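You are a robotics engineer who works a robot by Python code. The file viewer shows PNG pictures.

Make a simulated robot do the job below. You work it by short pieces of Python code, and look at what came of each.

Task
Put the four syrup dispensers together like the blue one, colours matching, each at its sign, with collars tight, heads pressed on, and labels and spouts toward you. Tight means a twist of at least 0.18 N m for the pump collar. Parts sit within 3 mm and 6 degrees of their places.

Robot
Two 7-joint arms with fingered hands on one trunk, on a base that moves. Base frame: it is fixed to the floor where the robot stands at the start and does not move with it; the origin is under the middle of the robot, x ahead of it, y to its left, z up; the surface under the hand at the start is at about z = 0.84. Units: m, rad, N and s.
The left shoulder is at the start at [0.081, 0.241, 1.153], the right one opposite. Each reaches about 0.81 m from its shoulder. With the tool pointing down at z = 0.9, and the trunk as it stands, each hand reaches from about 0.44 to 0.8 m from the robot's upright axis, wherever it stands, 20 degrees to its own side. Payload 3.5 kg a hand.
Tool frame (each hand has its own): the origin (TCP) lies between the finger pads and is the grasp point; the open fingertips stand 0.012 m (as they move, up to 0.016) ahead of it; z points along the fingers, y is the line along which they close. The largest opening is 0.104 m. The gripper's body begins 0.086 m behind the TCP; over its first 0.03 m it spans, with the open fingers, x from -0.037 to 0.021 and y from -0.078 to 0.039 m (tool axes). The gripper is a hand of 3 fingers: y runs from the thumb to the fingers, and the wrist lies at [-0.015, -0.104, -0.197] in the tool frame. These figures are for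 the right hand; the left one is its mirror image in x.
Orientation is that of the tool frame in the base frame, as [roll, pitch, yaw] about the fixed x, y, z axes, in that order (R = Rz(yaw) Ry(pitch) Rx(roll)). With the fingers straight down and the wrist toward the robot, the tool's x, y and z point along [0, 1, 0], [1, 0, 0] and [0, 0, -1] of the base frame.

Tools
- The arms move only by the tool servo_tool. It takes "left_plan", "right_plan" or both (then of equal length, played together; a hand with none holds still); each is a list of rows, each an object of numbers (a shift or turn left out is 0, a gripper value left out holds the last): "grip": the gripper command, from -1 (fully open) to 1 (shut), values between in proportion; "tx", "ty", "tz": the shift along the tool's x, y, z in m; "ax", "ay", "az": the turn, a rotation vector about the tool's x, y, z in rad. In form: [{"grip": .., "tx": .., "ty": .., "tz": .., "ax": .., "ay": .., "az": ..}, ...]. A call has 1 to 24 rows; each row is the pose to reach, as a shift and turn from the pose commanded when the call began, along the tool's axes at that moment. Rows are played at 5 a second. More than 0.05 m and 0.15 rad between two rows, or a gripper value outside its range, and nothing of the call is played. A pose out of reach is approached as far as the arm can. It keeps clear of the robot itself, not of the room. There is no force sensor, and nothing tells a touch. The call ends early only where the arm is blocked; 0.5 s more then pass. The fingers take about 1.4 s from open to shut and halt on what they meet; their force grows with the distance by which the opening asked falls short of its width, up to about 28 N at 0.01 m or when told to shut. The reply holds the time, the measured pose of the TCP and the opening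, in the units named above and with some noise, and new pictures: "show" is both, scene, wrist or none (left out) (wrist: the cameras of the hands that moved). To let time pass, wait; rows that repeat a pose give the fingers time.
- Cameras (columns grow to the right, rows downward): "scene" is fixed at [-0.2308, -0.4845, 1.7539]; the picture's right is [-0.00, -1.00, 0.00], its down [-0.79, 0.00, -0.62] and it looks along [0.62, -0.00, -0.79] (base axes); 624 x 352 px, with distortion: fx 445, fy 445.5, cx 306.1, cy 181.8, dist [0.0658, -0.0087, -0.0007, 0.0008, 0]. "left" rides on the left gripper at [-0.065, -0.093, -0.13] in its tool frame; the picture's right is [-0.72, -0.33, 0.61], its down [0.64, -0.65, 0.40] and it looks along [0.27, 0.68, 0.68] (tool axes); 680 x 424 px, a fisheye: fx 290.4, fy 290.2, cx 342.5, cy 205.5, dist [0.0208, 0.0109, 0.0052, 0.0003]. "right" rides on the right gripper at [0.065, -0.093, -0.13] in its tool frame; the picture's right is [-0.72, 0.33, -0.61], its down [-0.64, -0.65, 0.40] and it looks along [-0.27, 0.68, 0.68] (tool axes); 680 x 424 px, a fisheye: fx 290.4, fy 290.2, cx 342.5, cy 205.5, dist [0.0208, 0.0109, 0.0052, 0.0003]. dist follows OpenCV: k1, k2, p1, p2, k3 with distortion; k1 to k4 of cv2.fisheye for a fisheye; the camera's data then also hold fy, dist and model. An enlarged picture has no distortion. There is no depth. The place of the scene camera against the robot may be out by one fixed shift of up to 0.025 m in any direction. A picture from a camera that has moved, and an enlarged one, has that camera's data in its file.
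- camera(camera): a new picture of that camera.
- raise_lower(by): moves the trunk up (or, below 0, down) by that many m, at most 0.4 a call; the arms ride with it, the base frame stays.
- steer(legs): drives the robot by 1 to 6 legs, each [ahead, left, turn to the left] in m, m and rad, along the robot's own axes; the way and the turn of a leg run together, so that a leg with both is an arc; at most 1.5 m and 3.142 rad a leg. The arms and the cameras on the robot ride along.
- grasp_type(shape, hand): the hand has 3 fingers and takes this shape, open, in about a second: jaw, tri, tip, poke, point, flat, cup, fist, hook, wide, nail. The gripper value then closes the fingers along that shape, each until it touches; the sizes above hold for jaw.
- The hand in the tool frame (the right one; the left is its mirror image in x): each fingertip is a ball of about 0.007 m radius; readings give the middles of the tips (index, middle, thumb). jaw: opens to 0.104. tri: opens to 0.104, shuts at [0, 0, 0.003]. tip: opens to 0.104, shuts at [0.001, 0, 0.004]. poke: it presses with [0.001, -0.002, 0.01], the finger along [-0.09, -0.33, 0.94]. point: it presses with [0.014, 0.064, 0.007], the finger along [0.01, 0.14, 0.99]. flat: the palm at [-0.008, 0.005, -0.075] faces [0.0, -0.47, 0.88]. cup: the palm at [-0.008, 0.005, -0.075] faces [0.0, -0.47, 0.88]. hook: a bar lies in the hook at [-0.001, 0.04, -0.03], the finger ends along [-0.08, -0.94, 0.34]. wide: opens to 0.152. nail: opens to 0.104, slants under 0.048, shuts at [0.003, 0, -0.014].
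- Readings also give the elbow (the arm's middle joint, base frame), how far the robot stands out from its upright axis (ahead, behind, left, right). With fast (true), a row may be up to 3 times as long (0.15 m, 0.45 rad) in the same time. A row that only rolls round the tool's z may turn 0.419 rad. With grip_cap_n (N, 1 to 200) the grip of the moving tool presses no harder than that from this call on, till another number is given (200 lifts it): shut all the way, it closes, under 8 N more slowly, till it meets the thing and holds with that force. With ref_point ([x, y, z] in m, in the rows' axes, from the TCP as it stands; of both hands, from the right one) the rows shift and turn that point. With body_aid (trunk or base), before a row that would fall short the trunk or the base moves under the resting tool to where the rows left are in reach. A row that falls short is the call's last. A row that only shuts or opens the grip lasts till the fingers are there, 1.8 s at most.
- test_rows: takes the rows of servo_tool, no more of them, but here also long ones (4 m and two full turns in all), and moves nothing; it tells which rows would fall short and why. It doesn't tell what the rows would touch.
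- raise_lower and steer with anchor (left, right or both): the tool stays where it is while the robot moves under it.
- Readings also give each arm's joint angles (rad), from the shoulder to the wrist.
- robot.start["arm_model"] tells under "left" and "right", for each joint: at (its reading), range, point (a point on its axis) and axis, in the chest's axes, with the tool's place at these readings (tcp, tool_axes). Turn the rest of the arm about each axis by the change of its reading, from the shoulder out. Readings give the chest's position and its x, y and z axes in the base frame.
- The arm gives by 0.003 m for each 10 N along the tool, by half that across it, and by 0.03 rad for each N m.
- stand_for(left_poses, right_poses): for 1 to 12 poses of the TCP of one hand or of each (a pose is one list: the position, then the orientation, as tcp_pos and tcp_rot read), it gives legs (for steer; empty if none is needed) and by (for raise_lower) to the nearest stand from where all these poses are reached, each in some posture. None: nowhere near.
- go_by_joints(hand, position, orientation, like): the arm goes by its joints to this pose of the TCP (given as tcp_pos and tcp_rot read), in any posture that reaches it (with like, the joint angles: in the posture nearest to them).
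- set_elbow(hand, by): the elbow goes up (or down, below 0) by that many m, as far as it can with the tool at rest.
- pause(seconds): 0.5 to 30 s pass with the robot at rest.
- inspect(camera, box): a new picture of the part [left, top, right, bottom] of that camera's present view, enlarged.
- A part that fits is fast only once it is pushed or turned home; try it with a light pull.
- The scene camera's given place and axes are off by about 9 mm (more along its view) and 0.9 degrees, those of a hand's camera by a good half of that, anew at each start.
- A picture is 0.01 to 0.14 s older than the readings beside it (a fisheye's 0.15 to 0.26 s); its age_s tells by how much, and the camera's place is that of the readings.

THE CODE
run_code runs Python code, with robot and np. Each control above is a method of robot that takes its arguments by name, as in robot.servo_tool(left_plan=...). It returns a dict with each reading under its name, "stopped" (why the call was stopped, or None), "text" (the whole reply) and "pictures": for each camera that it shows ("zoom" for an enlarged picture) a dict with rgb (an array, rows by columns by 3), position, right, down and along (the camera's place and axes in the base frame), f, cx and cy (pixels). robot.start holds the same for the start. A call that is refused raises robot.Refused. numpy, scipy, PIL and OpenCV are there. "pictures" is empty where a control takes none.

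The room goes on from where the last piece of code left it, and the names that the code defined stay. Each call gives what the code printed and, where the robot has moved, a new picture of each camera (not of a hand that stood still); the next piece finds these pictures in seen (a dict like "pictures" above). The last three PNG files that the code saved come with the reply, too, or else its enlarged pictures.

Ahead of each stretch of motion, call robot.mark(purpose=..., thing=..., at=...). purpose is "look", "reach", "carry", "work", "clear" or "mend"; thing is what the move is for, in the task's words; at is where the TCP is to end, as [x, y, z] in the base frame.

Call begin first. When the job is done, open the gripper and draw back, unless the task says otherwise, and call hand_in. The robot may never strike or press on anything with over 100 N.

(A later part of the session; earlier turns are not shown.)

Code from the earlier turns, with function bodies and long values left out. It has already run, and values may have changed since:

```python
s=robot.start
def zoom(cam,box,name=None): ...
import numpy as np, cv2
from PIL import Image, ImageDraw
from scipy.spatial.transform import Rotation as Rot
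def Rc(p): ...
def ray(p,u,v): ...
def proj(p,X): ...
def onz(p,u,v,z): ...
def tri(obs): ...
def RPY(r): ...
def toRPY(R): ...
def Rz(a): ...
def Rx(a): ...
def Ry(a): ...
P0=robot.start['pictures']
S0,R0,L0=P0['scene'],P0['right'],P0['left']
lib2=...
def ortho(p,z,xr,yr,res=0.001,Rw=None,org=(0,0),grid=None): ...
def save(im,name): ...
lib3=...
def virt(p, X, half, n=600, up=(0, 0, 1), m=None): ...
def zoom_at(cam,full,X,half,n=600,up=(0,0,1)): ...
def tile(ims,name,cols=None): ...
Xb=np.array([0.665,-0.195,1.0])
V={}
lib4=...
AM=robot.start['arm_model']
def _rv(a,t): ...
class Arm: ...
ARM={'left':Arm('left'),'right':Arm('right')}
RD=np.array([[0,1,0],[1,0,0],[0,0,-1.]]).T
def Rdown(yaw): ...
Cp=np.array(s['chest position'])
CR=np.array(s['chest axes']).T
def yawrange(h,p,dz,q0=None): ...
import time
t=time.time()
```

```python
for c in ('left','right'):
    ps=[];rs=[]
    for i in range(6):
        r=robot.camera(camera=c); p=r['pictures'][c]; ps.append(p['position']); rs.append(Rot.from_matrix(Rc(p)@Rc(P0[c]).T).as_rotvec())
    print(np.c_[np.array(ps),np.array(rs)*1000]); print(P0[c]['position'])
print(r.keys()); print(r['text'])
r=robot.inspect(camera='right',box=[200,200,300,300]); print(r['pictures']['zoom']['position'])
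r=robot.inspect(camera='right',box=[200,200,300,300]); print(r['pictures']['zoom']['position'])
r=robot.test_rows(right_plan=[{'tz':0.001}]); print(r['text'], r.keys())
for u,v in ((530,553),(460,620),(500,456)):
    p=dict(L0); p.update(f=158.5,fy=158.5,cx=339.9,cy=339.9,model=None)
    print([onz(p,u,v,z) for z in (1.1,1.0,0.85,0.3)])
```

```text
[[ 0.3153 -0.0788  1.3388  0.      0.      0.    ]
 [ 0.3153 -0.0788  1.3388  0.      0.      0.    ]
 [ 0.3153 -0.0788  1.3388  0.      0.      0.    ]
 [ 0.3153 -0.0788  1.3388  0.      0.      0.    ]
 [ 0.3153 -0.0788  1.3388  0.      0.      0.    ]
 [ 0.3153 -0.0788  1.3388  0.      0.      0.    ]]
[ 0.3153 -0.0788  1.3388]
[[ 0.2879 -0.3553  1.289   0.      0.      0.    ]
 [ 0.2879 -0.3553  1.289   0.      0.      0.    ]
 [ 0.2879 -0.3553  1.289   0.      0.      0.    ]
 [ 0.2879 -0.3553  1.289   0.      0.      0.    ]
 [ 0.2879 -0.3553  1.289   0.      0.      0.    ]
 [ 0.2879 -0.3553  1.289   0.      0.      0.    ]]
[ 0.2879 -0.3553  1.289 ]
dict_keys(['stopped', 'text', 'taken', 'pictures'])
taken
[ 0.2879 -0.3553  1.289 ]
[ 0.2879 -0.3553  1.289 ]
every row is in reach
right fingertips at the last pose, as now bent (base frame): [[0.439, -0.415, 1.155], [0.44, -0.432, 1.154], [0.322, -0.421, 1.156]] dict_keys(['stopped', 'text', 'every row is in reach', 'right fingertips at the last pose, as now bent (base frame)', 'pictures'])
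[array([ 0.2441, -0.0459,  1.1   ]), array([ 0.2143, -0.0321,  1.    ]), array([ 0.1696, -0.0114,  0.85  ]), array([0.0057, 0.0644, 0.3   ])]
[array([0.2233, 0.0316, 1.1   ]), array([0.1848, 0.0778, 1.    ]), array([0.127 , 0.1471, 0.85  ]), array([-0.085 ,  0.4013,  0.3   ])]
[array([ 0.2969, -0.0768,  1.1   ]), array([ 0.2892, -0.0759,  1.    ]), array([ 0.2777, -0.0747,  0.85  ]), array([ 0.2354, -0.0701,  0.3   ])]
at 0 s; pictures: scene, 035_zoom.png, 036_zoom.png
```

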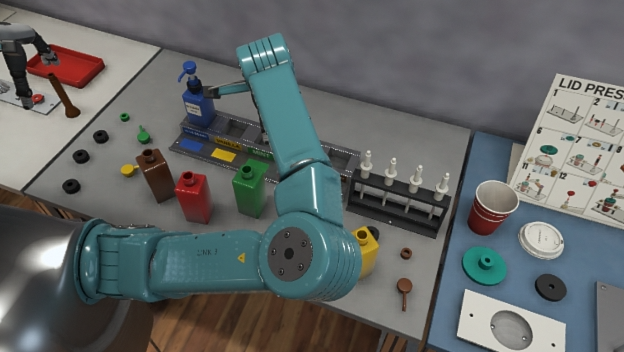

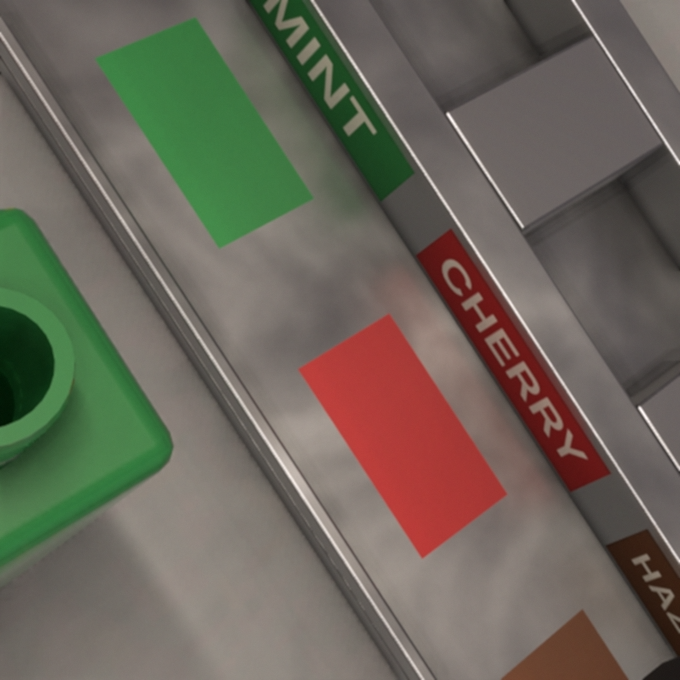

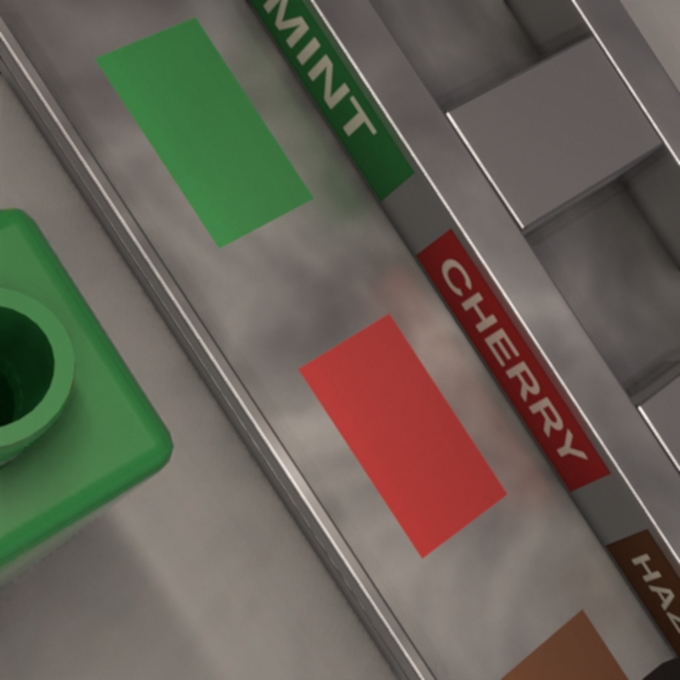

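```python
TH=np.radians(-22.0); RT=Rz(TH)
def T2B(a,l,z): return RT@np.array([a,l,z])
def B2T(X): return RT.T@np.array(X)
DB=[]  # all stored zooms
def zraw(cam,full,X,half):
    o=np.array(full['position']); a=np.array(X,float)-o; D=np.linalg.norm(a); a/=D
    r=np.cross(a,[0,0,1.]); r/=np.linalg.norm(r); d=np.cross(a,r)
    C=np.array([X+half*(np.cos(t)*r+np.sin(t)*d) for t in np.arange(12)*np.pi/6])
    uv=proj(full,C); H,W=full['rgb'].shape[:2]
    c=proj(full,X)
    if not(0<c[0]<W and 0<c[1]<H): return None
    box=[max(0,int(uv[:,0].min())),max(0,int(uv[:,1].min())),min(W,int(uv[:,0].max())+1),min(H,int(uv[:,1].max())+1)]
    try: z=robot.inspect(camera=cam,box=box)['pictures']['zoom']
    except Exception as e: print(e); return None
    z['cam']=cam; z['X']=np.array(X); return z
print(B2T([0.5961,-0.1335,0.86]))
ims=[]
for c in ('scene','left','right'):
    row=[]
    for k in range(5):
        X=T2B(0.645,0.068-0.096*k,0.87)
        z=zraw(c,P0[c],X,0.075)
        if z is not None:
            z['stop']=0; z['what']=('rack',k); DB.append(z)
            row.append(ortho(z,0.8585,(0.57,0.75),(0.068-0.096*k-0.06,0.068-0.096*k+0.06),res=0.0004,Rw=RT))
        else: row.append(np.zeros((450,300,3),np.uint8))
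    ims+=row
tile(ims,'a.png',5)
```

```text
[0.6027 0.0995 0.86  ]
at 0 s; pictures: a.png
```

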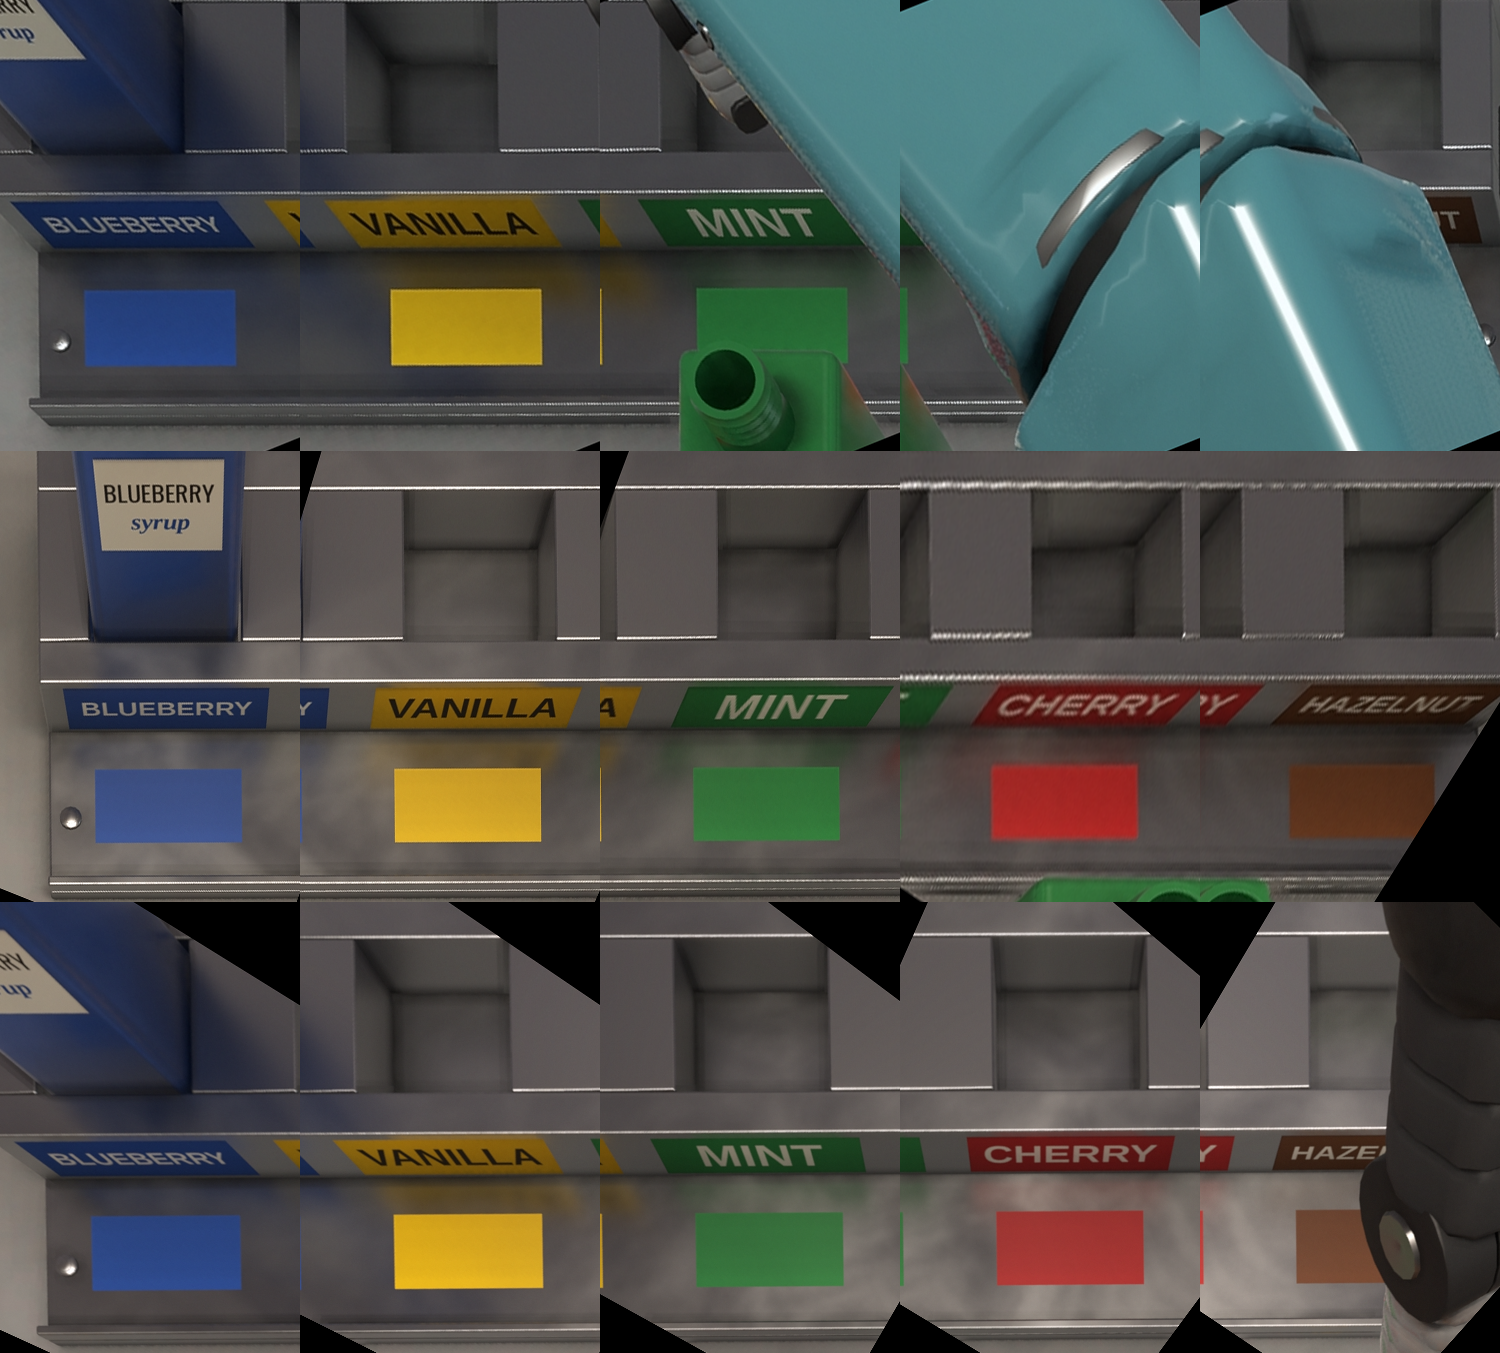

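```python
lib5 = r'''
CMD={}
def row_of(h,p,R,g=None):
    p0,R0_=CMD[h]; t=R0_.T@(np.array(p)-p0); a=Rot.from_matrix(R0_.T@R).as_rotvec()
    d=dict(tx=float(t[0]),ty=float(t[1]),tz=float(t[2]),ax=float(a[0]),ay=float(a[1]),az=float(a[2]))
    if g is not None: d['grip']=float(g)
    return d
def test(h,poses):
    r=robot.test_rows(**{h+'_plan':[row_of(h,p,R) for p,R in poses]}); return r['text'].split('\n'+h+' fingertips')[0]
'''
open('lib.py','a').write(lib5); exec(lib5)
CMD['left']=(np.array([0.409,-0.0137,1.2087]),Rdown(0)); CMD['right']=(np.array([0.3801,-0.4212,1.1591]),Rdown(0))
D=np.radians
def tt(h,p,yaw):
    n=int(abs(yaw)//60)+1
    ps=[(np.array([p[0],p[1],max(p[2],1.05)]),Rdown(D(yaw)*(k+1)/n)) for k in range(n)]+[(np.array(p),Rdown(D(yaw)))]
    print(h,p,yaw,'->',test(h,ps)[:330].replace('\n',' | '))
for yaw in (0,45,90): tt('right',[0.31,0.0,0.86],yaw)
for yaw in (0,-45): tt('left',[0.30,0.39,0.86],yaw)
for yaw in (0,45,90): tt('right',[0.325,-0.185,0.87],yaw)
for yaw in (90,180): tt('right',[0.41,-0.03,0.95],yaw)
for yaw in (-90,-180): tt('left',[0.35,0.076,0.95],yaw)
for yaw in (0,30,60): tt('right',[0.605,0.116,1.16],yaw)
for yaw in (-80,30,50): tt('left',[0.605,-0.076,1.0],yaw)
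```

```text
right [0.31, 0.0, 0.86] 0 -> right hand would fall short: row 1, 2 (row 1: joint 4 at its end (1 is at the shoulder); short by 0.268 m and 0.0 rad; the last pose is in reach with the trunk moved by 0.15 m; with body_aid the robot looks for a place from which the rows are in reach)
right [0.31, 0.0, 0.86] 45 -> right hand would fall short: row 1, 2 (row 1: joint 4 at its end (1 is at the shoulder); short by 0.234 m and 0.419 rad; the last pose is in reach with the trunk moved by 0.1 m; with body_aid the robot looks for a place from which the rows are in reach)
right [0.31, 0.0, 0.86] 90 -> right hand would fall short: row 1, 2, 3 (row 1: joint 4 at its end (1 is at the shoulder); short by 0.234 m and 0.419 rad; another posture of the arm reaches the last pose; with body_aid the robot looks for a place from which the rows are in reach)
left [0.3, 0.39, 0.86] 0 -> left hand would fall short: row 1, 2 (row 1: joint 4 at its end (1 is at the shoulder); short by 0.207 m and 0.0 rad; the last pose is in reach with the trunk moved by 0.05 m; with body_aid the robot looks for a place from which the rows are in reach)
left [0.3, 0.39, 0.86] -45 -> every row is in reach
right [0.325, -0.185, 0.87] 0 -> right hand would fall short: row 1, 2 (row 1: joint 4 at its end (1 is at the shoulder); short by 0.129 m and 0.0 rad; the last pose is in reach with the trunk moved by 0.1 m; with body_aid the robot looks for a place from which the rows are in reach)
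right [0.325, -0.185, 0.87] 45 -> right hand would fall short: row 1, 2 (row 1: joint 4 at its end (1 is at the shoulder); short by 0.08 m and 0.244 rad; the last pose is in reach with the trunk moved by 0.05 m; with body_aid the robot looks for a place from which the rows are in reach)
right [0.325, -0.185, 0.87] 90 -> right hand would fall short: row 1, 2 (row 1: joint 4 at its end (1 is at the shoulder); short by 0.08 m and 0.244 rad; another posture of the arm reaches the last pose; with body_aid the robot looks for a place from which the rows are in reach)
right [0.41, -0.03, 0.95] 90 -> every row is in reach
right [0.41, -0.03, 0.95] 180 -> right hand would fall short: row 4, 5 (row 4: the arm would meet the other arm; short by 0.0 m and 0.471 rad; another posture of the arm reaches the last pose; with body_aid the robot looks for a place from which the rows are in reach)
left [0.35, 0.076, 0.95] -90 -> every row is in reach
left [0.35, 0.076, 0.95] -180 -> every row is in reach
right [0.605, 0.116, 1.16] 0 -> right hand would fall short: row 1, 2 (row 1: the arm would meet the other arm; short by 0.059 m and 0.0 rad; the last pose is in reach with the trunk moved by 0.15 m; with body_aid the robot looks for a place from which the rows are in reach)
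right [0.605, 0.116, 1.16] 30 -> right hand would fall short: row 1 (row 1: the arm would meet the other arm; short by 0.012 m and 0.017 rad; the last pose is in reach with the trunk moved by -0.05 m; with body_aid the robot looks for a place from which the rows are in reach)
right [0.605, 0.116, 1.16] 60 -> right hand would fall short: row 1, 2, 3 (row 1: the arm would meet the other arm; short by 0.012 m and 0.017 rad; no clear posture reaches the last pose from here; it does with the base 0.1 m ahead and 0.0 to the left; it does with the tool turned by [0.227, -0.122, 0.0] rad about the base axes; with body_aid the robot looks fo
left [0.605, -0.076, 1.0] -80 -> every row is in reach
left [0.605, -0.076, 1.0] 30 -> every row is in reach
left [0.605, -0.076, 1.0] 50 -> left hand would fall short: row 1, 2 (row 1: joint 2 at its end (1 is at the shoulder); short by 0.026 m and 0.087 rad; no clear posture reaches the last pose from here; it does with the base 0.1 m ahead and 0.0 to the left; it does with the tool turned by [-0.175, -0.192, 0.0] rad about the base axes; with body_aid the robot lo
at 0 s; pictures: scene
```

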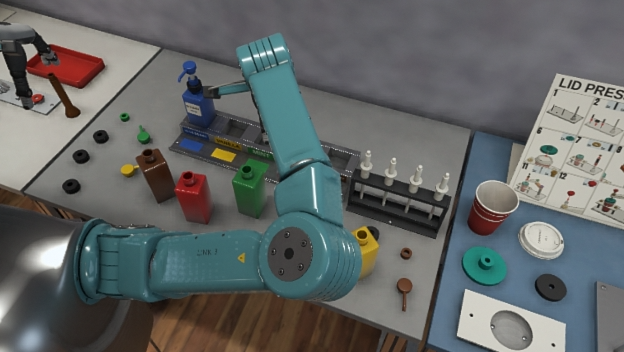

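```python
LOG=[]
def brief(r):
    out=[]
    for k in ('stopped','clock','left_tcp_pos','left_tcp_rot','left_opening','right_tcp_pos','right_tcp_rot','right_opening','chest position','chest axes','robot x, y, heading'):
        if k in r: out.append(f'{k}={r[k]}')
    print('; '.join(out))
robot.mark(purpose='reach',thing='syrup bottles (take a working height at the bench)',at=[0.38,-0.42,1.31])
r=robot.raise_lower(by=0.15); LOG.append(r); print(r['text'])
```

```text
clock: 2.4
left_tcp_pos: [0.4102, -0.0137, 1.3583]
left_tcp_rot: [-3.139, 0.0, 1.569]
left_opening: 0.1039
left_shape: jaw
left_fingertips: [[-0.0059, 0.0574, 0.0036], [0.0106, 0.0588, 0.004], [0.0003, -0.0588, 0.0025]]
left_joint angles: [2.002, 0.113, -1.107, 1.655, 1.309, -2.009, 1.417]
left_elbow: [0.3219, 0.2496, 1.4256]
right_tcp_pos: [0.3822, -0.4215, 1.3085]
right_tcp_rot: [3.137, -0.001, 1.57]
right_opening: 0.1033
right_shape: jaw
right_fingertips: [[0.0055, 0.0578, 0.0028], [-0.0113, 0.0583, 0.0042], [0.0001, -0.0589, 0.0021]]
right_joint angles: [0.464, 1.892, 0.086, 1.991, 1.792, -1.293, 0.443]
right_elbow: [0.0312, -0.5259, 1.4082]
trunk travel left (down, up): [-0.4, 0.354]
robot x, y, heading: [-0.0009, -0.0028, 0.001]
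stands out: [0.486, 0.24, 0.311, 0.598]
chest position: [0.023, 0.0004, 1.3058]
chest axes: [[0.9981, 0.0, -0.0617], [0.0, 1.0, 0.0001], [0.0617, -0.0001, 0.9981]]
at 2 s; pictures: scene, right, left
```

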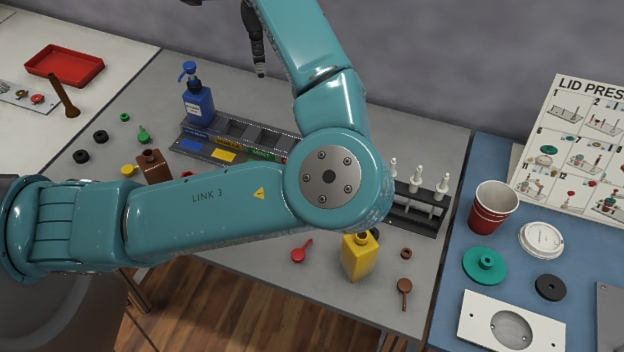

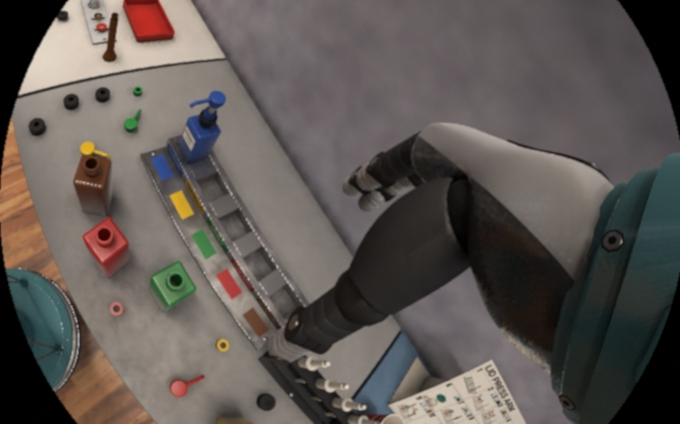

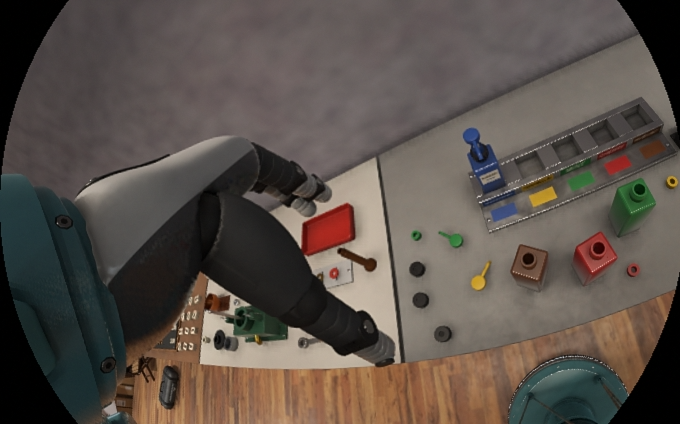

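```python
lib6 = r'''
from scipy.ndimage import map_coordinates, gaussian_filter, gaussian_filter1d, label as cclabel
HUE={0:112,1:24,2:64,3:0,4:10}
def patch_corners(z,k,cen,zp,hl=0.0295,ha=0.0148,res=0.0002,dbg=None):
    xr=(cen[0]-0.03,cen[0]+0.03); yr=(cen[1]-0.046,cen[1]+0.046)
    im=ortho(z,zp,xr,yr,res=res,Rw=RT).astype(np.float32)
    H,W=im.shape[:2]; g=gaussian_filter(im,(1,1,0))
    c0=np.median(g[H//2-15:H//2+15,W//2-40:W//2+40].reshape(-1,3),0)
    hsv=cv2.cvtColor(np.uint8([[c0]]),cv2.COLOR_RGB2HSV)[0,0]
    dh=abs(int(hsv[0])-HUE[k]); dh=min(dh,180-dh)
    if hsv[1]<60 or dh>12: return None
    ch=g-g.mean(2,keepdims=True); e=c0-c0.mean(); s=ch@e/(e@e)
    lab,n=cclabel(s>0.6); m=lab==lab[H//2,W//2]
    if lab[H//2,W//2]==0: return None
    ii,jj=np.nonzero(m); i0,i1=np.percentile(ii,[1,99]); j0,j1=np.percentile(jj,[1,99])
    if abs((i1-i0)*res/(2*ha)-1)>0.12 or abs((j1-j0)*res/(2*hl)-1)>0.1: return None
    lines=[]
    for side,(pos,sg,ax) in enumerate(((i0,-1,0),(j1,1,1),(i1,1,0),(j0,-1,1))):
        ts=np.linspace(*( (j0+10,j1-10) if ax==0 else (i0+10,i1-10)),40); d=np.arange(-14,14.1,0.5); P=[]
        for t in ts:
            q=pos+sg*d; v=map_coordinates(s,[q,np.full_like(q,t)] if ax==0 else [np.full_like(q,t),q],order=1,mode='nearest')
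            gr=-gaussian_filter1d(v,2,order=1); b=np.argmax(gr[3:-3])+3
            w=np.clip(gr-0.4*gr[b],0,None); w[:max(0,b-10)]=0; w[b+11:]=0
            if v[:6].mean()-v[-6:].mean()>0.5: P.append((t,(q*w).sum()/w.sum()))
        if len(P)<25: return None
        P=np.array(P); ok=np.ones(len(P),bool)
        for _ in range(4):
            c=np.polyfit(P[ok,0],P[ok,1],1); rr=P[:,1]-np.polyval(c,P[:,0]); ok=np.abs(rr)<max(0.6,2.5*np.median(np.abs(rr)))
        if np.percentile(np.abs(rr),85)>1.5 or abs(c[0])>0.05: return None
        lines.append(c)
    out=[]
    for hz,vt in ((0,3),(0,1),(2,1),(2,3)):
        a,b=lines[hz]; c,d=lines[vt]; i=(a*d+b)/(1-a*c); j=c*i+d
        out.append([xr[1]-i*res,yr[1]-j*res,zp])
    return np.array(out)   # table frame: far-left, far-right, near-right, near-left
def camvec(p,Xb):
    c=(np.atleast_2d(Xb)-p['position'])@Rc(p); return c/np.linalg.norm(c,axis=1)[:,None]
'''
open('lib.py','a').write(lib6); exec(lib6)
POBS=[]
PC=[np.array([0.6085,0.0605-0.0957*k]) for k in range(5)]; ZP=0.8585
def addpatch(z,k,stop,zz=None):
    C=patch_corners(zz or z,k,PC[k],ZP)
    if C is None: return None
    POBS.append(dict(cam=z['cam'],stop=stop,k=k,pos=np.array(z['position']),R=Rc(z),d=camvec(zz or z,C@RT.T)))
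    return C
for z in DB:
    C=addpatch(z,z['what'][1],0)
    print(z['cam'],z['what'],None if C is None else (C.mean(0),C[0,1]-C[1,1],C[0,0]-C[3,0]))
for c in ('left','right'):
    for k in range(5):
        z=zraw(c,seen[c],T2B(*PC[k],ZP),0.05)
        if z is None: continue
        C=addpatch(z,k,1); print(c,k,None if C is None else (C.mean(0),C[0,1]-C[1,1],C[0,0]-C[3,0]))
MO=[]
for rr,pp in ((robot.start,P0),(r,seen)):
  for h in ('left','right'):
    R_=RPY(rr[h+'_tcp_rot']); print(h,R_.T@(pp[h]['position']-np.array(rr[h+'_tcp_pos'])),(R_.T@Rc(pp[h])).T.ravel(), pp[h]['position'])
zy=zoom_at('scene',seen['scene'],np.array([0.235,-0.595,0.93]),0.09); save(zy['rgb'],'a.png')
```

```text
scene ('rack', 0) (array([0.6189, 0.0641, 0.8585]), np.float64(0.06043793334164532), np.float64(0.030343761675926118))
scene ('rack', 1) (array([ 0.6193, -0.0344,  0.8585]), np.float64(0.0604006018278681), np.float64(0.030333353584480527))
scene ('rack', 2) None
scene ('rack', 3) None
scene ('rack', 4) None
left ('rack', 0) (array([0.6082, 0.0608, 0.8585]), np.float64(0.05867301956974255), np.float64(0.029390879809305437))
left ('rack', 1) (array([ 0.6085, -0.0349,  0.8585]), np.float64(0.058582576679353474), np.float64(0.029404377091831524))
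left ('rack', 2) (array([ 0.609 , -0.1304,  0.8585]), np.float64(0.058412512628450236), np.float64(0.029333949174003116))
left ('rack', 3) (array([ 0.6097, -0.2257,  0.8585]), np.float64(0.05837915264496604), np.float64(0.029391474088765857))
left ('rack', 4) None
right ('rack', 0) (array([0.6098, 0.0617, 0.8585]), np.float64(0.05959576999663441), np.float64(0.02978840736991739))
right ('rack', 1) (array([ 0.6105, -0.0352,  0.8585]), np.float64(0.05935056744729917), np.float64(0.029739467392106644))
right ('rack', 2) (array([ 0.6112, -0.1316,  0.8585]), np.float64(0.05898869459468366), np.float64(0.029574099632733386))
right ('rack', 3) (array([ 0.6118, -0.2279,  0.8585]), np.float64(0.058822693970363216), np.float64(0.029505004676127267))
right ('rack', 4) None
left 0 (array([0.613 , 0.0618, 0.8585]), np.float64(0.05894441416497688), np.float64(0.029498570871841268))
left 1 (array([ 0.6138, -0.0345,  0.8585]), np.float64(0.058909733873080655), np.float64(0.02951490951191582))
left 2 (array([ 0.6147, -0.1306,  0.8585]), np.float64(0.0588491896694663), np.float64(0.029488768327868287))
left 3 (array([ 0.6155, -0.2266,  0.8585]), np.float64(0.05883440028106429), np.float64(0.029497878377435227))
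left 4 None
right 0 (array([0.6135, 0.0653, 0.8585]), np.float64(0.05982385245110801), np.float64(0.029909900317510618))
right 1 (array([ 0.6142, -0.0322,  0.8585]), np.float64(0.05963815888696449), np.float64(0.02984670225326791))
right 2 (array([ 0.6149, -0.1293,  0.8585]), np.float64(0.059339298481059816), np.float64(0.02973183565713744))
right 3 (array([ 0.6156, -0.2261,  0.8585]), np.float64(0.05916017340830665), np.float64(0.02965352957121503))
right 4 (array([ 0.6163, -0.3226,  0.8585]), np.float64(0.0589178312394017), np.float64(0.02956659183999155))
left [-0.0668 -0.0954 -0.1308] [-0.7191 -0.3234  0.6151  0.64   -0.653   0.4049  0.2707  0.6849  0.6765] [ 0.3153 -0.0788  1.3388]
right [ 0.0647 -0.0927 -0.1292] [-0.7197  0.3269 -0.6125 -0.6403 -0.6535  0.4036 -0.2684  0.6827  0.6797] [ 0.2879 -0.3553  1.289 ]
left [-0.0651 -0.0923 -0.1291] [-0.7209 -0.3243  0.6125  0.6387 -0.654   0.4054  0.2691  0.6834  0.6786] [ 0.3181 -0.0786  1.4876]
right [ 0.0662 -0.0939 -0.1297] [-0.7186  0.3267 -0.6139 -0.6411 -0.6534  0.4027 -0.2695  0.6829  0.679 ] [ 0.2878 -0.3554  1.4378]
at 2 s; pictures: a.png
```

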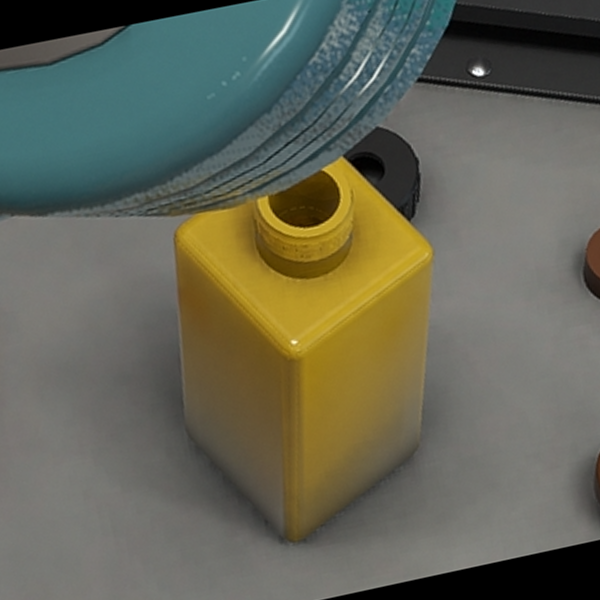

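```python
Cp=np.array(r['chest position']); CR=np.array(r['chest axes']).T
def yr2(h,p):
    q0=np.array([0.6,0.9,-0.6,1.6,1.0,-1.0,0.5]) if h=='right' else None
    if h=='left': p=[p[0],-p[1],p[2]]
    o=yawrange('right',p,0)
    if o is None: return None
    return o[0] if h=='right' else [-o[0][1],-o[0][0]]
for a0,l0 in ((0.10,-0.15),(0.13,-0.15),(0.13,-0.19)):
    print(a0,l0)
    for k,n in ((1,'yel'),(2,'grn'),(3,'red'),(4,'brn')):
        p=[0.688-a0,0.0615-0.0975*k-l0,0.99]
        print('  ',n,np.round(p,3),'L',yr2('left',p),'R',yr2('right',p))
    for n,h,p in (('gsl','left',[0.628,0.28,0.855]),('rsl','right',[0.39,-0.158,0.855]),('bsl','right',[0.5,-0.56,0.855]),('c3','left',[0.38,0.25,0.855]),('pump4','right',[0.62,-0.6,1.14])):
        print('  ',n,h,yr2(h,[p[0]-a0,p[1]-l0,p[2]]))
```

```text
0.1 -0.15
   yel [0.588 0.114 0.99 ] L [-90.0, 82.5] R [0, 60.0]
   grn [0.588 0.016 0.99 ] L [-82.5, 60.0] R [-45.0, 82.5]
   red [ 0.588 -0.081  0.99 ] L [-67.5, 15.0] R [-75.0, 90.0]
   brn [ 0.588 -0.179  0.99 ] L None R [-97.5, 90.0]
   gsl left [-52.5, 112.5]
   rsl right [-67.5, 277.5]
   bsl right [-217.5, 180.0]
   c3 left [-292.5, 277.5]
   pump4 right [-150.0, 82.5]
0.13 -0.15
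   yel [0.558 0.114 0.99 ] L [-112.5, 97.5] R [-15.0, 75.0]
   grn [0.558 0.016 0.99 ] L [-105.0, 67.5] R [-60.0, 97.5]
   red [ 0.558 -0.081  0.99 ] L [-82.5, 30.0] R [-90.0, 105.0]
   brn [ 0.558 -0.179  0.99 ] L None R [-112.5, 112.5]
   gsl left [-67.5, 127.5]
   rsl right [-67.5, 292.5]
   bsl right [-232.5, 187.5]
   c3 left [-30.0, 292.5]
   pump4 right [-157.5, 105.0]
0.13 -0.19
   yel [0.558 0.154 0.99 ] L [-112.5, 105.0] R None
   grn [0.558 0.056 0.99 ] L [-105.0, 82.5] R [-37.5, 90.0]
   red [ 0.558 -0.041  0.99 ] L [-90.0, 45.0] R [-75.0, 105.0]
   brn [ 0.558 -0.138  0.99 ] L [-67.5, 0] R [-105.0, 112.5]
   gsl left [-52.5, 127.5]
   rsl right [-60.0, 277.5]
   bsl right [-232.5, 202.5]
   c3 left [-22.5, 285.0]
   pump4 right [-165.0, 127.5]
at 2 s; pictures: none, as the robot has not moved
```

```python
P1=dict(seen)
zl=robot.inspect(camera='left',box=[420,260,680,424])['pictures']['zoom']
zr=robot.inspect(camera='right',box=[0,220,260,424])['pictures']['zoom']
zs=robot.inspect(camera='scene',box=[0,180,330,352])['pictures']['zoom']
print(zl['f'],zr['f'])
```

```text
348.7 324.8
at 2 s; pictures: 086_zoom.png, 087_zoom.png, 088_zoom.png
```

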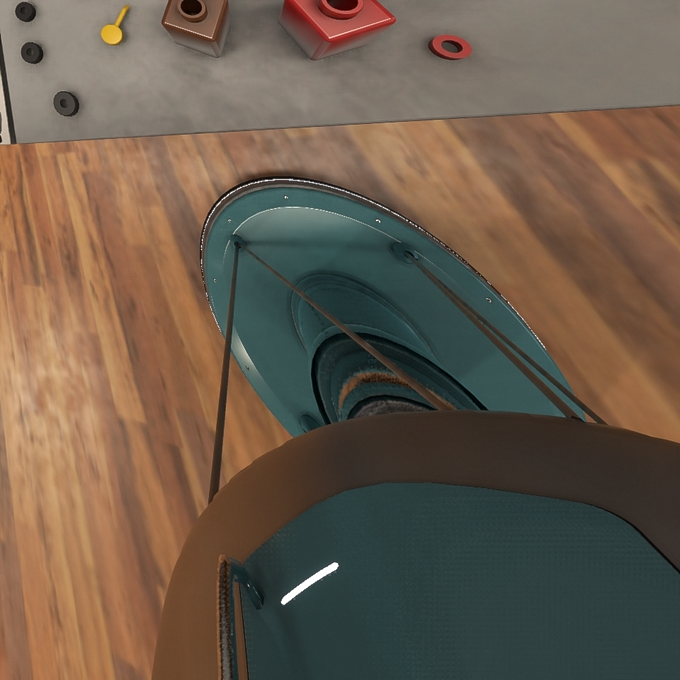

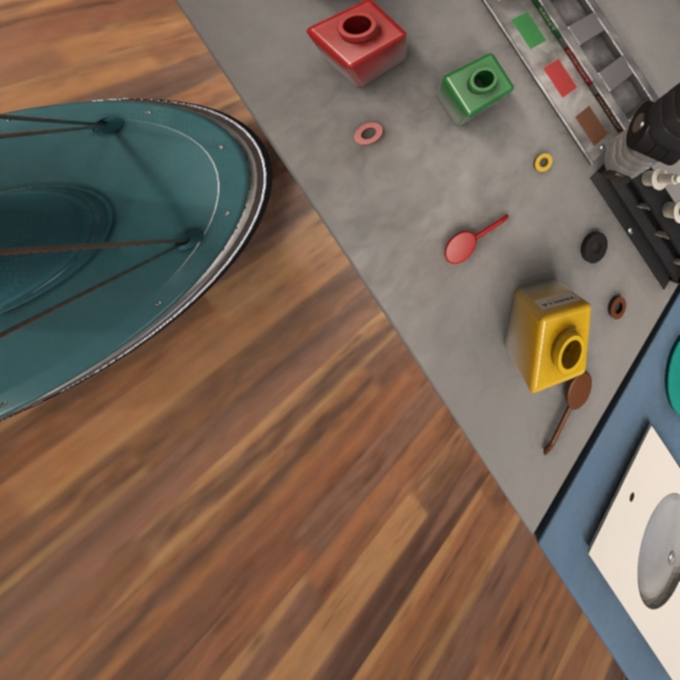

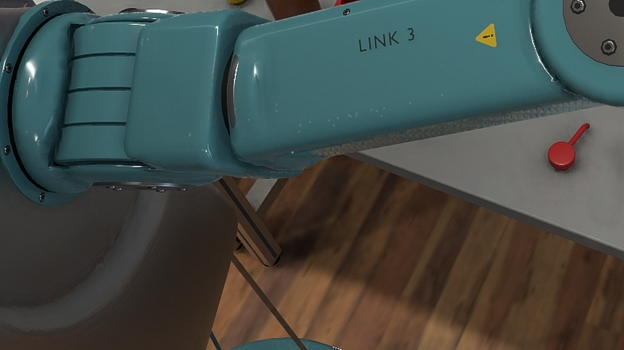

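```python
def plane(p,a,b):
    n=np.cross(ray(p,*a),ray(p,*b)); n/=np.linalg.norm(n); return n,n@p['position']
for A in ((237,241),(408,254)):
    for B in ((190,238),(108,124)):
        print(A,B,tri([(zl,*A),(zr,*B)]))
for la in (((408,254),(575,418)),((408,254),(605,423)),((237,241),(445,410))):
    for ra in (((190,238),(0,252)),((190,238),(0,335)),((108,124),(0,118)),((108,124),(0,136))):
        n1,d1=plane(zl,*la); n2,d2=plane(zr,*ra)
        print(la,ra,[np.round(np.linalg.solve(np.array([n1,n2,[0,0,1]]),[d1,d2,z]),3) for z in (0.2,0.83)])
print([B2T(onz(zl,*q,0.845)) for q in ((10,144),(670,104))],[B2T(onz(zr,*q,0.845)) for q in ((180,2),(536,535))])
for q in ((400,410),(300,437),(600,427)): print([onz(zl,*q,z) for z in (1.2,1.1,1.0,0.85)])
```

```text
(237, 241) (190, 238) (array([-0.0475,  0.163 , -0.996 ]), array([0.1118, 0.1118]))
(237, 241) (108, 124) (array([0.1835, 0.0726, 0.3258]), array([0.0008, 0.0008]))
(408, 254) (190, 238) (array([ 0.0958, -0.1555,  0.3265]), array([0.0041, 0.0041]))
(408, 254) (108, 124) (array([ 0.214 , -0.1246,  0.8526]), array([0.0198, 0.0198]))
((408, 254), (575, 418)) ((190, 238), (0, 252)) [array([ 0.092, -0.163,  0.2  ]), array([ 0.127, -0.124,  0.83 ])]
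((408, 254), (575, 418)) ((190, 238), (0, 335)) [array([ 0.137, -0.161,  0.2  ]), array([-0.06, -0.13,  0.83])]
((408, 254), (575, 418)) ((108, 124), (0, 118)) [array([ 0.295, -0.156,  0.2  ]), array([ 0.231, -0.121,  0.83 ])]
((408, 254), (575, 418)) ((108, 124), (0, 136)) [array([ 0.404, -0.152,  0.2  ]), array([ 0.231, -0.121,  0.83 ])]
((408, 254), (605, 423)) ((190, 238), (0, 252)) [array([ 0.091, -0.16 ,  0.2  ]), array([ 0.131, -0.131,  0.83 ])]
((408, 254), (605, 423)) ((190, 238), (0, 335)) [array([ 0.124, -0.155,  0.2  ]), array([-0.012, -0.153,  0.83 ])]
((408, 254), (605, 423)) ((108, 124), (0, 118)) [array([ 0.283, -0.13 ,  0.2  ]), array([ 0.229, -0.116,  0.83 ])]
((408, 254), (605, 423)) ((108, 124), (0, 136)) [array([ 0.374, -0.116,  0.2  ]), array([ 0.227, -0.116,  0.83 ])]
((237, 241), (445, 410)) ((190, 238), (0, 252)) [array([0.007, 0.02 , 0.2  ]), array([ 0.095, -0.056,  0.83 ])]
((237, 241), (445, 410)) ((190, 238), (0, 335)) [array([-0.125, -0.037,  0.2  ]), array([-0.068, -0.126,  0.83 ])]
((237, 241), (445, 410)) ((108, 124), (0, 118)) [array([0.184, 0.096, 0.2  ]), array([ 0.185, -0.017,  0.83 ])]
((237, 241), (445, 410)) ((108, 124), (0, 136)) [array([0.191, 0.099, 0.2  ]), array([ 0.154, -0.031,  0.83 ])]
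[array([0.3307, 0.3723, 0.845 ]), array([ 0.3374, -0.2485,  0.845 ])] [array([0.3329, 0.0705, 0.845 ]), array([ 0.3416, -0.6286,  0.845 ])]
[array([ 0.2267, -0.0536,  1.2   ]), array([ 0.1949, -0.045 ,  1.1   ]), array([ 0.1631, -0.0363,  1.    ]), array([ 0.1154, -0.0233,  0.85  ])]
[array([ 0.2263, -0.0132,  1.2   ]), array([0.1943, 0.0095, 1.1   ]), array([0.1624, 0.0323, 1.    ]), array([0.1145, 0.0664, 0.85  ])]
[array([ 0.2146, -0.1028,  1.2   ]), array([ 0.1786, -0.1112,  1.1   ]), array([ 0.1426, -0.1196,  1.    ]), array([ 0.0886, -0.1321,  0.85  ])]
at 2 s; pictures: none, as the robot has not moved
```

```python
CMD['left']=(np.array([0.411,-0.0137,1.3575]),Rdown(0)); CMD['right']=(np.array([0.3801,-0.4212,1.308]),Rdown(0))
def seqtest(h,seq,park):
    o='left' if h=='right' else 'right'
    ps=[]; last=0; lp=CMD[h][0]
    ps.append((lp,CMD[h][1]))
    for p,yaw in seq:
        n=int(abs(yaw-last)//70)+1
        for k in range(1,n+1): ps.append((lp+(np.array(p)-lp)*k/n,Rdown(D(last+(yaw-last)*k/n))))
        last=yaw; lp=np.array(p)
    r=robot.test_rows(**{h+'_plan':[row_of(h,p,R) for p,R in ps],o+'_plan':[row_of(o,np.array(park[0]),Rdown(D(park[1])))]*len(ps)})
    print(h,seq[1],seq[-1],len(ps),'->',' | '.join(l for l in r['text'].split('\n') if 'fingertips' not in l)[:300])
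PL=([0.42,0.42,1.2],-40); PR=([0.42,-0.42,1.2],40)
def btest(h,a0,l0,src,k,y0,y1):
    s_=[src[0]-a0,src[1]-l0]; d_=[0.688-a0,0.0615-0.0975*k-l0]; s_=[round(v,3) for v in s_]; d_=[round(v,3) for v in d_]
    seqtest(h,[(s_+[1.06],y0),(s_+[0.945],y0),(s_+[1.05],y0),(d_+[1.02],y1),(d_+[0.945],y1)],PL if h=='right' else PR)
a0,l0=0.11,-0.15
btest('right',a0,l0,(0.45,0.04),4,147,-90)
btest('right',a0,l0,(0.45,0.04),4,-33,90)
btest('right',a0,l0,(0.45,0.04),4,237,0)
btest('right',a0,l0,(0.45,0.04),4,177,-60)
btest('left',a0,l0,(0.45,0.04),4,-123,0)
btest('left',a0,l0,(0.45,0.04),4,-153,-30)
btest('left',a0,l0,(0.428,-0.074),3,-163.5,0)
btest('right',a0,l0,(0.428,-0.074),3,196.5,0)
btest('right',a0,l0,(0.493,-0.18),2,180,0)
btest('left',a0,l0,(0.493,-0.18),2,-180,0)
btest('right',a0,l0,(0.44,-0.47),1,-128,0)
btest('right',a0,l0,(0.44,-0.47),1,-98,30)
```

```text
right ([0.34, 0.19, 0.945], 147) ([0.578, -0.179, 0.945], -90) 11 -> right hand would fall short: row 3, 4, 5, 6, 7, 8, 9, 10, 11 (row 3: joint 1, 2 at its end (1 is at the shoulder); short by 0.005 m and 0.017 rad; another posture of the arm reaches the last pose; with body_aid the robot looks for a place from which the rows are in reach)
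right ([0.34, 0.19, 0.945], -33) ([0.578, -0.179, 0.945], 90) 7 -> right hand would fall short: row 2, 3, 4, 5, 6, 7 (row 2: joint 1, 2 at its end (1 is at the shoulder); short by 0.336 m and 0.279 rad; another posture of the arm reaches the last pose; with body_aid the robot looks for a place from which the rows are in reach)
right ([0.34, 0.19, 0.945], 237) ([0.578, -0.179, 0.945], 0) 12 -> right hand would fall short: row 4, 5, 6, 7, 8, 9, 10, 11, 12 (row 4: joint 1, 2 at its end (1 is at the shoulder); short by 0.125 m and 0.768 rad; another posture of the arm reaches the last pose; with body_aid the robot looks for a place from which the rows are in reach)
right ([0.34, 0.19, 0.945], 177) ([0.578, -0.179, 0.945], -60) 11 -> right hand would fall short: row 3, 4, 5, 6, 7, 8, 9, 10, 11 (row 3: joint 1, 2 at its end (1 is at the shoulder); short by 0.026 m and 0.122 rad; another posture of the arm reaches the last pose; with body_aid the robot looks for a place from which the rows are in reach)
left ([0.34, 0.19, 0.945], -123) ([0.578, -0.179, 0.945], 0) 8 -> left hand would fall short: row 7, 8 (row 7: joint 2 at its end (1 is at the shoulder); short by 0.022 m and 0.105 rad; the last pose is in reach with the trunk moved by -0.2 m; with body_aid the robot looks for a place from which the rows are in reach)
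left ([0.34, 0.19, 0.945], -153) ([0.578, -0.179, 0.945], -30) 9 -> left hand would fall short: row 8, 9 (row 8: joint 2 at its end (1 is at the shoulder); short by 0.003 m and 0.017 rad; the last pose is in reach with the trunk moved by -0.05 m; with body_aid the robot looks for a place from which the rows are in reach)
left ([0.318, 0.076, 0.945], -163.5) ([0.578, -0.081, 0.945], 0) 10 -> every row is in reach
right ([0.318, 0.076, 0.945], 196.5) ([0.578, -0.081, 0.945], 0) 10 -> right hand would fall short: row 4, 5, 6, 7, 8, 9, 10 (row 4: joint 1, 2 at its end (1 is at the shoulder); short by 0.129 m and 3.526 rad; another posture of the arm reaches the last pose; with body_aid the robot looks for a place from which the rows are in reach)
right ([0.383, -0.03, 0.945], 180) ([0.578, 0.016, 0.945], 0) 10 -> right hand would fall short: row 4, 5, 6, 7, 8, 9, 10 (row 4: joint 1, 2 at its end (1 is at the shoulder); short by 0.107 m and 0.716 rad; another posture of the arm reaches the last pose; with body_aid the robot looks for a place from which the rows are in reach)
left ([0.383, -0.03, 0.945], -180) ([0.578, 0.016, 0.945], 0) 10 -> every row is in reach
right ([0.33, -0.32, 0.945], -128) ([0.578, 0.114, 0.945], 0) 8 -> right hand would fall short: row 3, 4, 5, 6, 7, 8 (row 3: joint 2, 7 at its end (1 is at the shoulder); short by 0.039 m and 0.314 rad; another posture of the arm reaches the last pose; with body_aid the robot looks for a place from which the rows are in reach)
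right ([0.33, -0.32, 0.945], -98) ([0.578, 0.114, 0.945], 30) 8 -> right hand would fall short: row 3, 4, 5, 6, 7, 8 (row 3: joint 2, 7 at its end (1 is at the shoulder); short by 0.008 m and 0.035 rad; another posture of the arm reaches the last pose; with body_aid the robot looks for a place from which the rows are in reach)
at 2 s; pictures: scene
```

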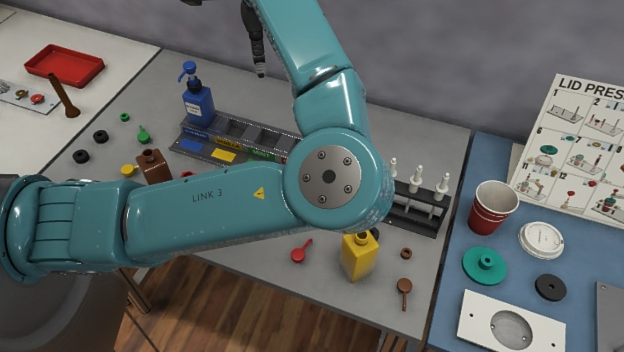

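```python
def mtest(h,seq,label=''):
    if h=='right': seq=[([p[0],-p[1],p[2]],-y) for p,y in seq]
    ps=[]; last=0; lp=CMD['left'][0]; ps.append((lp,CMD['left'][1]))
    for p,yaw in seq:
        n=int(abs(yaw-last)//70)+1
        for k in range(1,n+1): ps.append((lp+(np.array(p)-lp)*k/n,Rdown(D(last+(yaw-last)*k/n))))
        last=yaw; lp=np.array(p)
    r=robot.test_rows(left_plan=[row_of('left',p,R) for p,R in ps],right_plan=[row_of('right',np.array([0.40,-0.47,1.25]),Rdown(D(20)))]*len(ps))
    print(label,h,len(ps),'->',' | '.join(l for l in r['text'].split('\n') if 'fingertips' not in l).replace('hand would fall short','').split('; with body')[0][:200])
def btest(h,a0,l0,src,k,y0,y1,zs=0.945,zd=0.945,zh=1.03):
    s_=[src[0]-a0,src[1]-l0]; d_=[0.688-a0,0.0615-0.0975*k-l0]
    mtest(h,[([0.45,0.2 if h=='left' else -0.2,1.15],0),(s_+[zs+0.1],y0),(s_+[zs],y0),(s_+[zs+0.1],y0),(d_+[zh],y1),(d_+[zd],y1)],f'{src}->{k} {y0},{y1}')
for a0,l0 in ((0.11,-0.13),(0.11,-0.16)):
    print(a0,l0)
    btest('right',a0,l0,(0.45,0.04),4,147,-90)
    btest('right',a0,l0,(0.45,0.04),4,-33,90)
    btest('right',a0,l0,(0.45,0.04),4,237,0)
    btest('right',a0,l0,(0.45,0.04),4,-13,110)
    btest('left',a0,l0,(0.45,0.04),4,-153,-30)
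    btest('left',a0,l0,(0.428,-0.074),3,-163.5,0)
    btest('right',a0,l0,(0.493,-0.18),2,180,0)
    btest('right',a0,l0,(0.44,-0.47),1,-128,0)
    btest('right',a0,l0,(0.44,-0.47),1,-38,90)
    btest('right',a0,l0,(0.44,-0.47),1,232,0)
    btest('right',a0,l0,(0.62,-0.45),1,0,30,1.0,1.02,1.17)
    btest('right',a0,l0,(0.39,-0.158),3,45,0,0.86,1.02,1.07)
    btest('left',a0,l0,(0.39,-0.158),3,-45,-20,0.86,1.02,1.07)
    btest('right',a0,l0,(0.523,-0.32),1,0,30,0.86,1.02,1.07)
```

```text
0.11 -0.13
(0.45, 0.04)->4 147,-90 right 12 -> every row is in reach
(0.45, 0.04)->4 -33,90 right 8 -> left : row 3, 4, 5 (row 3: joint 2, 6 at its end (1 is at the shoulder); short by 0.03 m and 0.035 rad; another posture of the arm reaches the last pose
(0.45, 0.04)->4 237,0 right 13 -> left : row 6, 7, 8, 9 (row 6: joint 2, 6 at its end (1 is at the shoulder); short by 0.032 m and 1.606 rad; another posture of the arm reaches the last pose
(0.45, 0.04)->4 -13,110 right 8 -> left : row 7, 8 (row 7: the arm is stretched; short by 0.007 m and 0.035 rad; the last pose is in reach with the trunk moved by -0.2 m
(0.45, 0.04)->4 -153,-30 left 10 -> left : row 9, 10 (row 9: joint 2 at its end (1 is at the shoulder); short by 0.015 m and 0.07 rad; the last pose is in reach with the trunk moved by -0.25 m
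(0.428, -0.074)->3 -163.5,0 left 11 -> every row is in reach
(0.493, -0.18)->2 180,0 right 11 -> every row is in reach
(0.44, -0.47)->1 -128,0 right 9 -> left : row 4, 5, 6, 7 (row 4: joint 6, 7 at its end (1 is at the shoulder); short by 0.046 m and 0.489 rad; another posture of the arm reaches the last pose
(0.44, -0.47)->1 -38,90 right 8 -> left : row 3, 4, 5, 6, 7, 8 (row 3: joint 4 at its end (1 is at the shoulder); short by 0.084 m and 0.279 rad; the last pose is in reach with the trunk moved by -0.1 m
(0.44, -0.47)->1 232,0 right 13 -> left : row 6, 7, 8, 9 (row 6: joint 4 at its end (1 is at the shoulder); short by 0.024 m and 2.356 rad; another posture of the arm reaches the last pose
(0.62, -0.45)->1 0,30 right 7 -> every row is in reach
(0.39, -0.158)->3 45,0 right 7 -> left : row 3, 4, 5 (row 3: the arm would meet the robot's body; short by 0.051 m and 0.122 rad; another posture of the arm reaches the last pose
(0.39, -0.158)->3 -45,-20 left 7 -> left : row 3, 4, 5, 6 (row 3: the arm would meet the robot's body; short by 0.077 m and 0.175 rad; another posture of the arm reaches the last pose
(0.523, -0.32)->1 0,30 right 7 -> every row is in reach
0.11 -0.16
(0.45, 0.04)->4 147,-90 right 12 -> left : row 6, 7 (row 6: joint 2 at its end (1 is at the shoulder); short by 0.099 m and 0.017 rad; another posture of the arm reaches the last pose
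(0.45, 0.04)->4 -33,90 right 8 -> left : row 3, 4, 5, 6 (row 3: joint 2, 6 at its end (1 is at the shoulder); short by 0.058 m and 0.087 rad; another posture of the arm reaches the last pose
(0.45, 0.04)->4 237,0 right 13 -> left : row 6, 7, 8, 9 (row 6: joint 2, 6 at its end (1 is at the shoulder); short by 0.038 m and 1.85 rad; another posture of the arm reaches the last pose
(0.45, 0.04)->4 -13,110 right 8 -> left : row 3, 4, 5, 7, 8 (row 3: joint 2 at its end (1 is at the shoulder); short by 0.028 m and 0.017 rad; the last pose is in reach with the trunk moved by -0.05 m
(0.45, 0.04)->4 -153,-30 left 10 -> left : row 10 (row 10: joint 2 at its end (1 is at the shoulder); short by 0.042 m and 0.0 rad; the last pose is in reach with the trunk moved by -0.15 m
(0.428, -0.074)->3 -163.5,0 left 11 -> every row is in reach
(0.493, -0.18)->2 180,0 right 11 -> every row is in reach
(0.44, -0.47)->1 -128,0 right 9 -> left : row 4, 5, 6, 7 (row 4: joint 6, 7 at its end (1 is at the shoulder); short by 0.049 m and 0.576 rad; another posture of the arm reaches the last pose
(0.44, -0.47)->1 -38,90 right 8 -> left : row 3, 4, 5, 6, 7, 8 (row 3: joint 4 at its end (1 is at the shoulder); short by 0.077 m and 0.279 rad; the last pose is in reach with the trunk moved by -0.15 m
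(0.44, -0.47)->1 232,0 right 13 -> left : row 6, 7, 8, 9 (row 6: joint 4 at its end (1 is at the shoulder); short by 0.024 m and 2.513 rad; another posture of the arm reaches the last pose
(0.62, -0.45)->1 0,30 right 7 -> every row is in reach
(0.39, -0.158)->3 45,0 right 7 -> left : row 3, 4, 5 (row 3: the arm would meet the robot's body; short by 0.066 m and 0.157 rad; another posture of the arm reaches the last pose
(0.39, -0.158)->3 -45,-20 left 7 -> left : row 3, 4, 5 (row 3: the arm would meet the robot's body; short by 0.064 m and 0.157 rad; another posture of the arm reaches the last pose
(0.523, -0.32)->1 0,30 right 7 -> every row is in reach
at 2 s; pictures: scene
```

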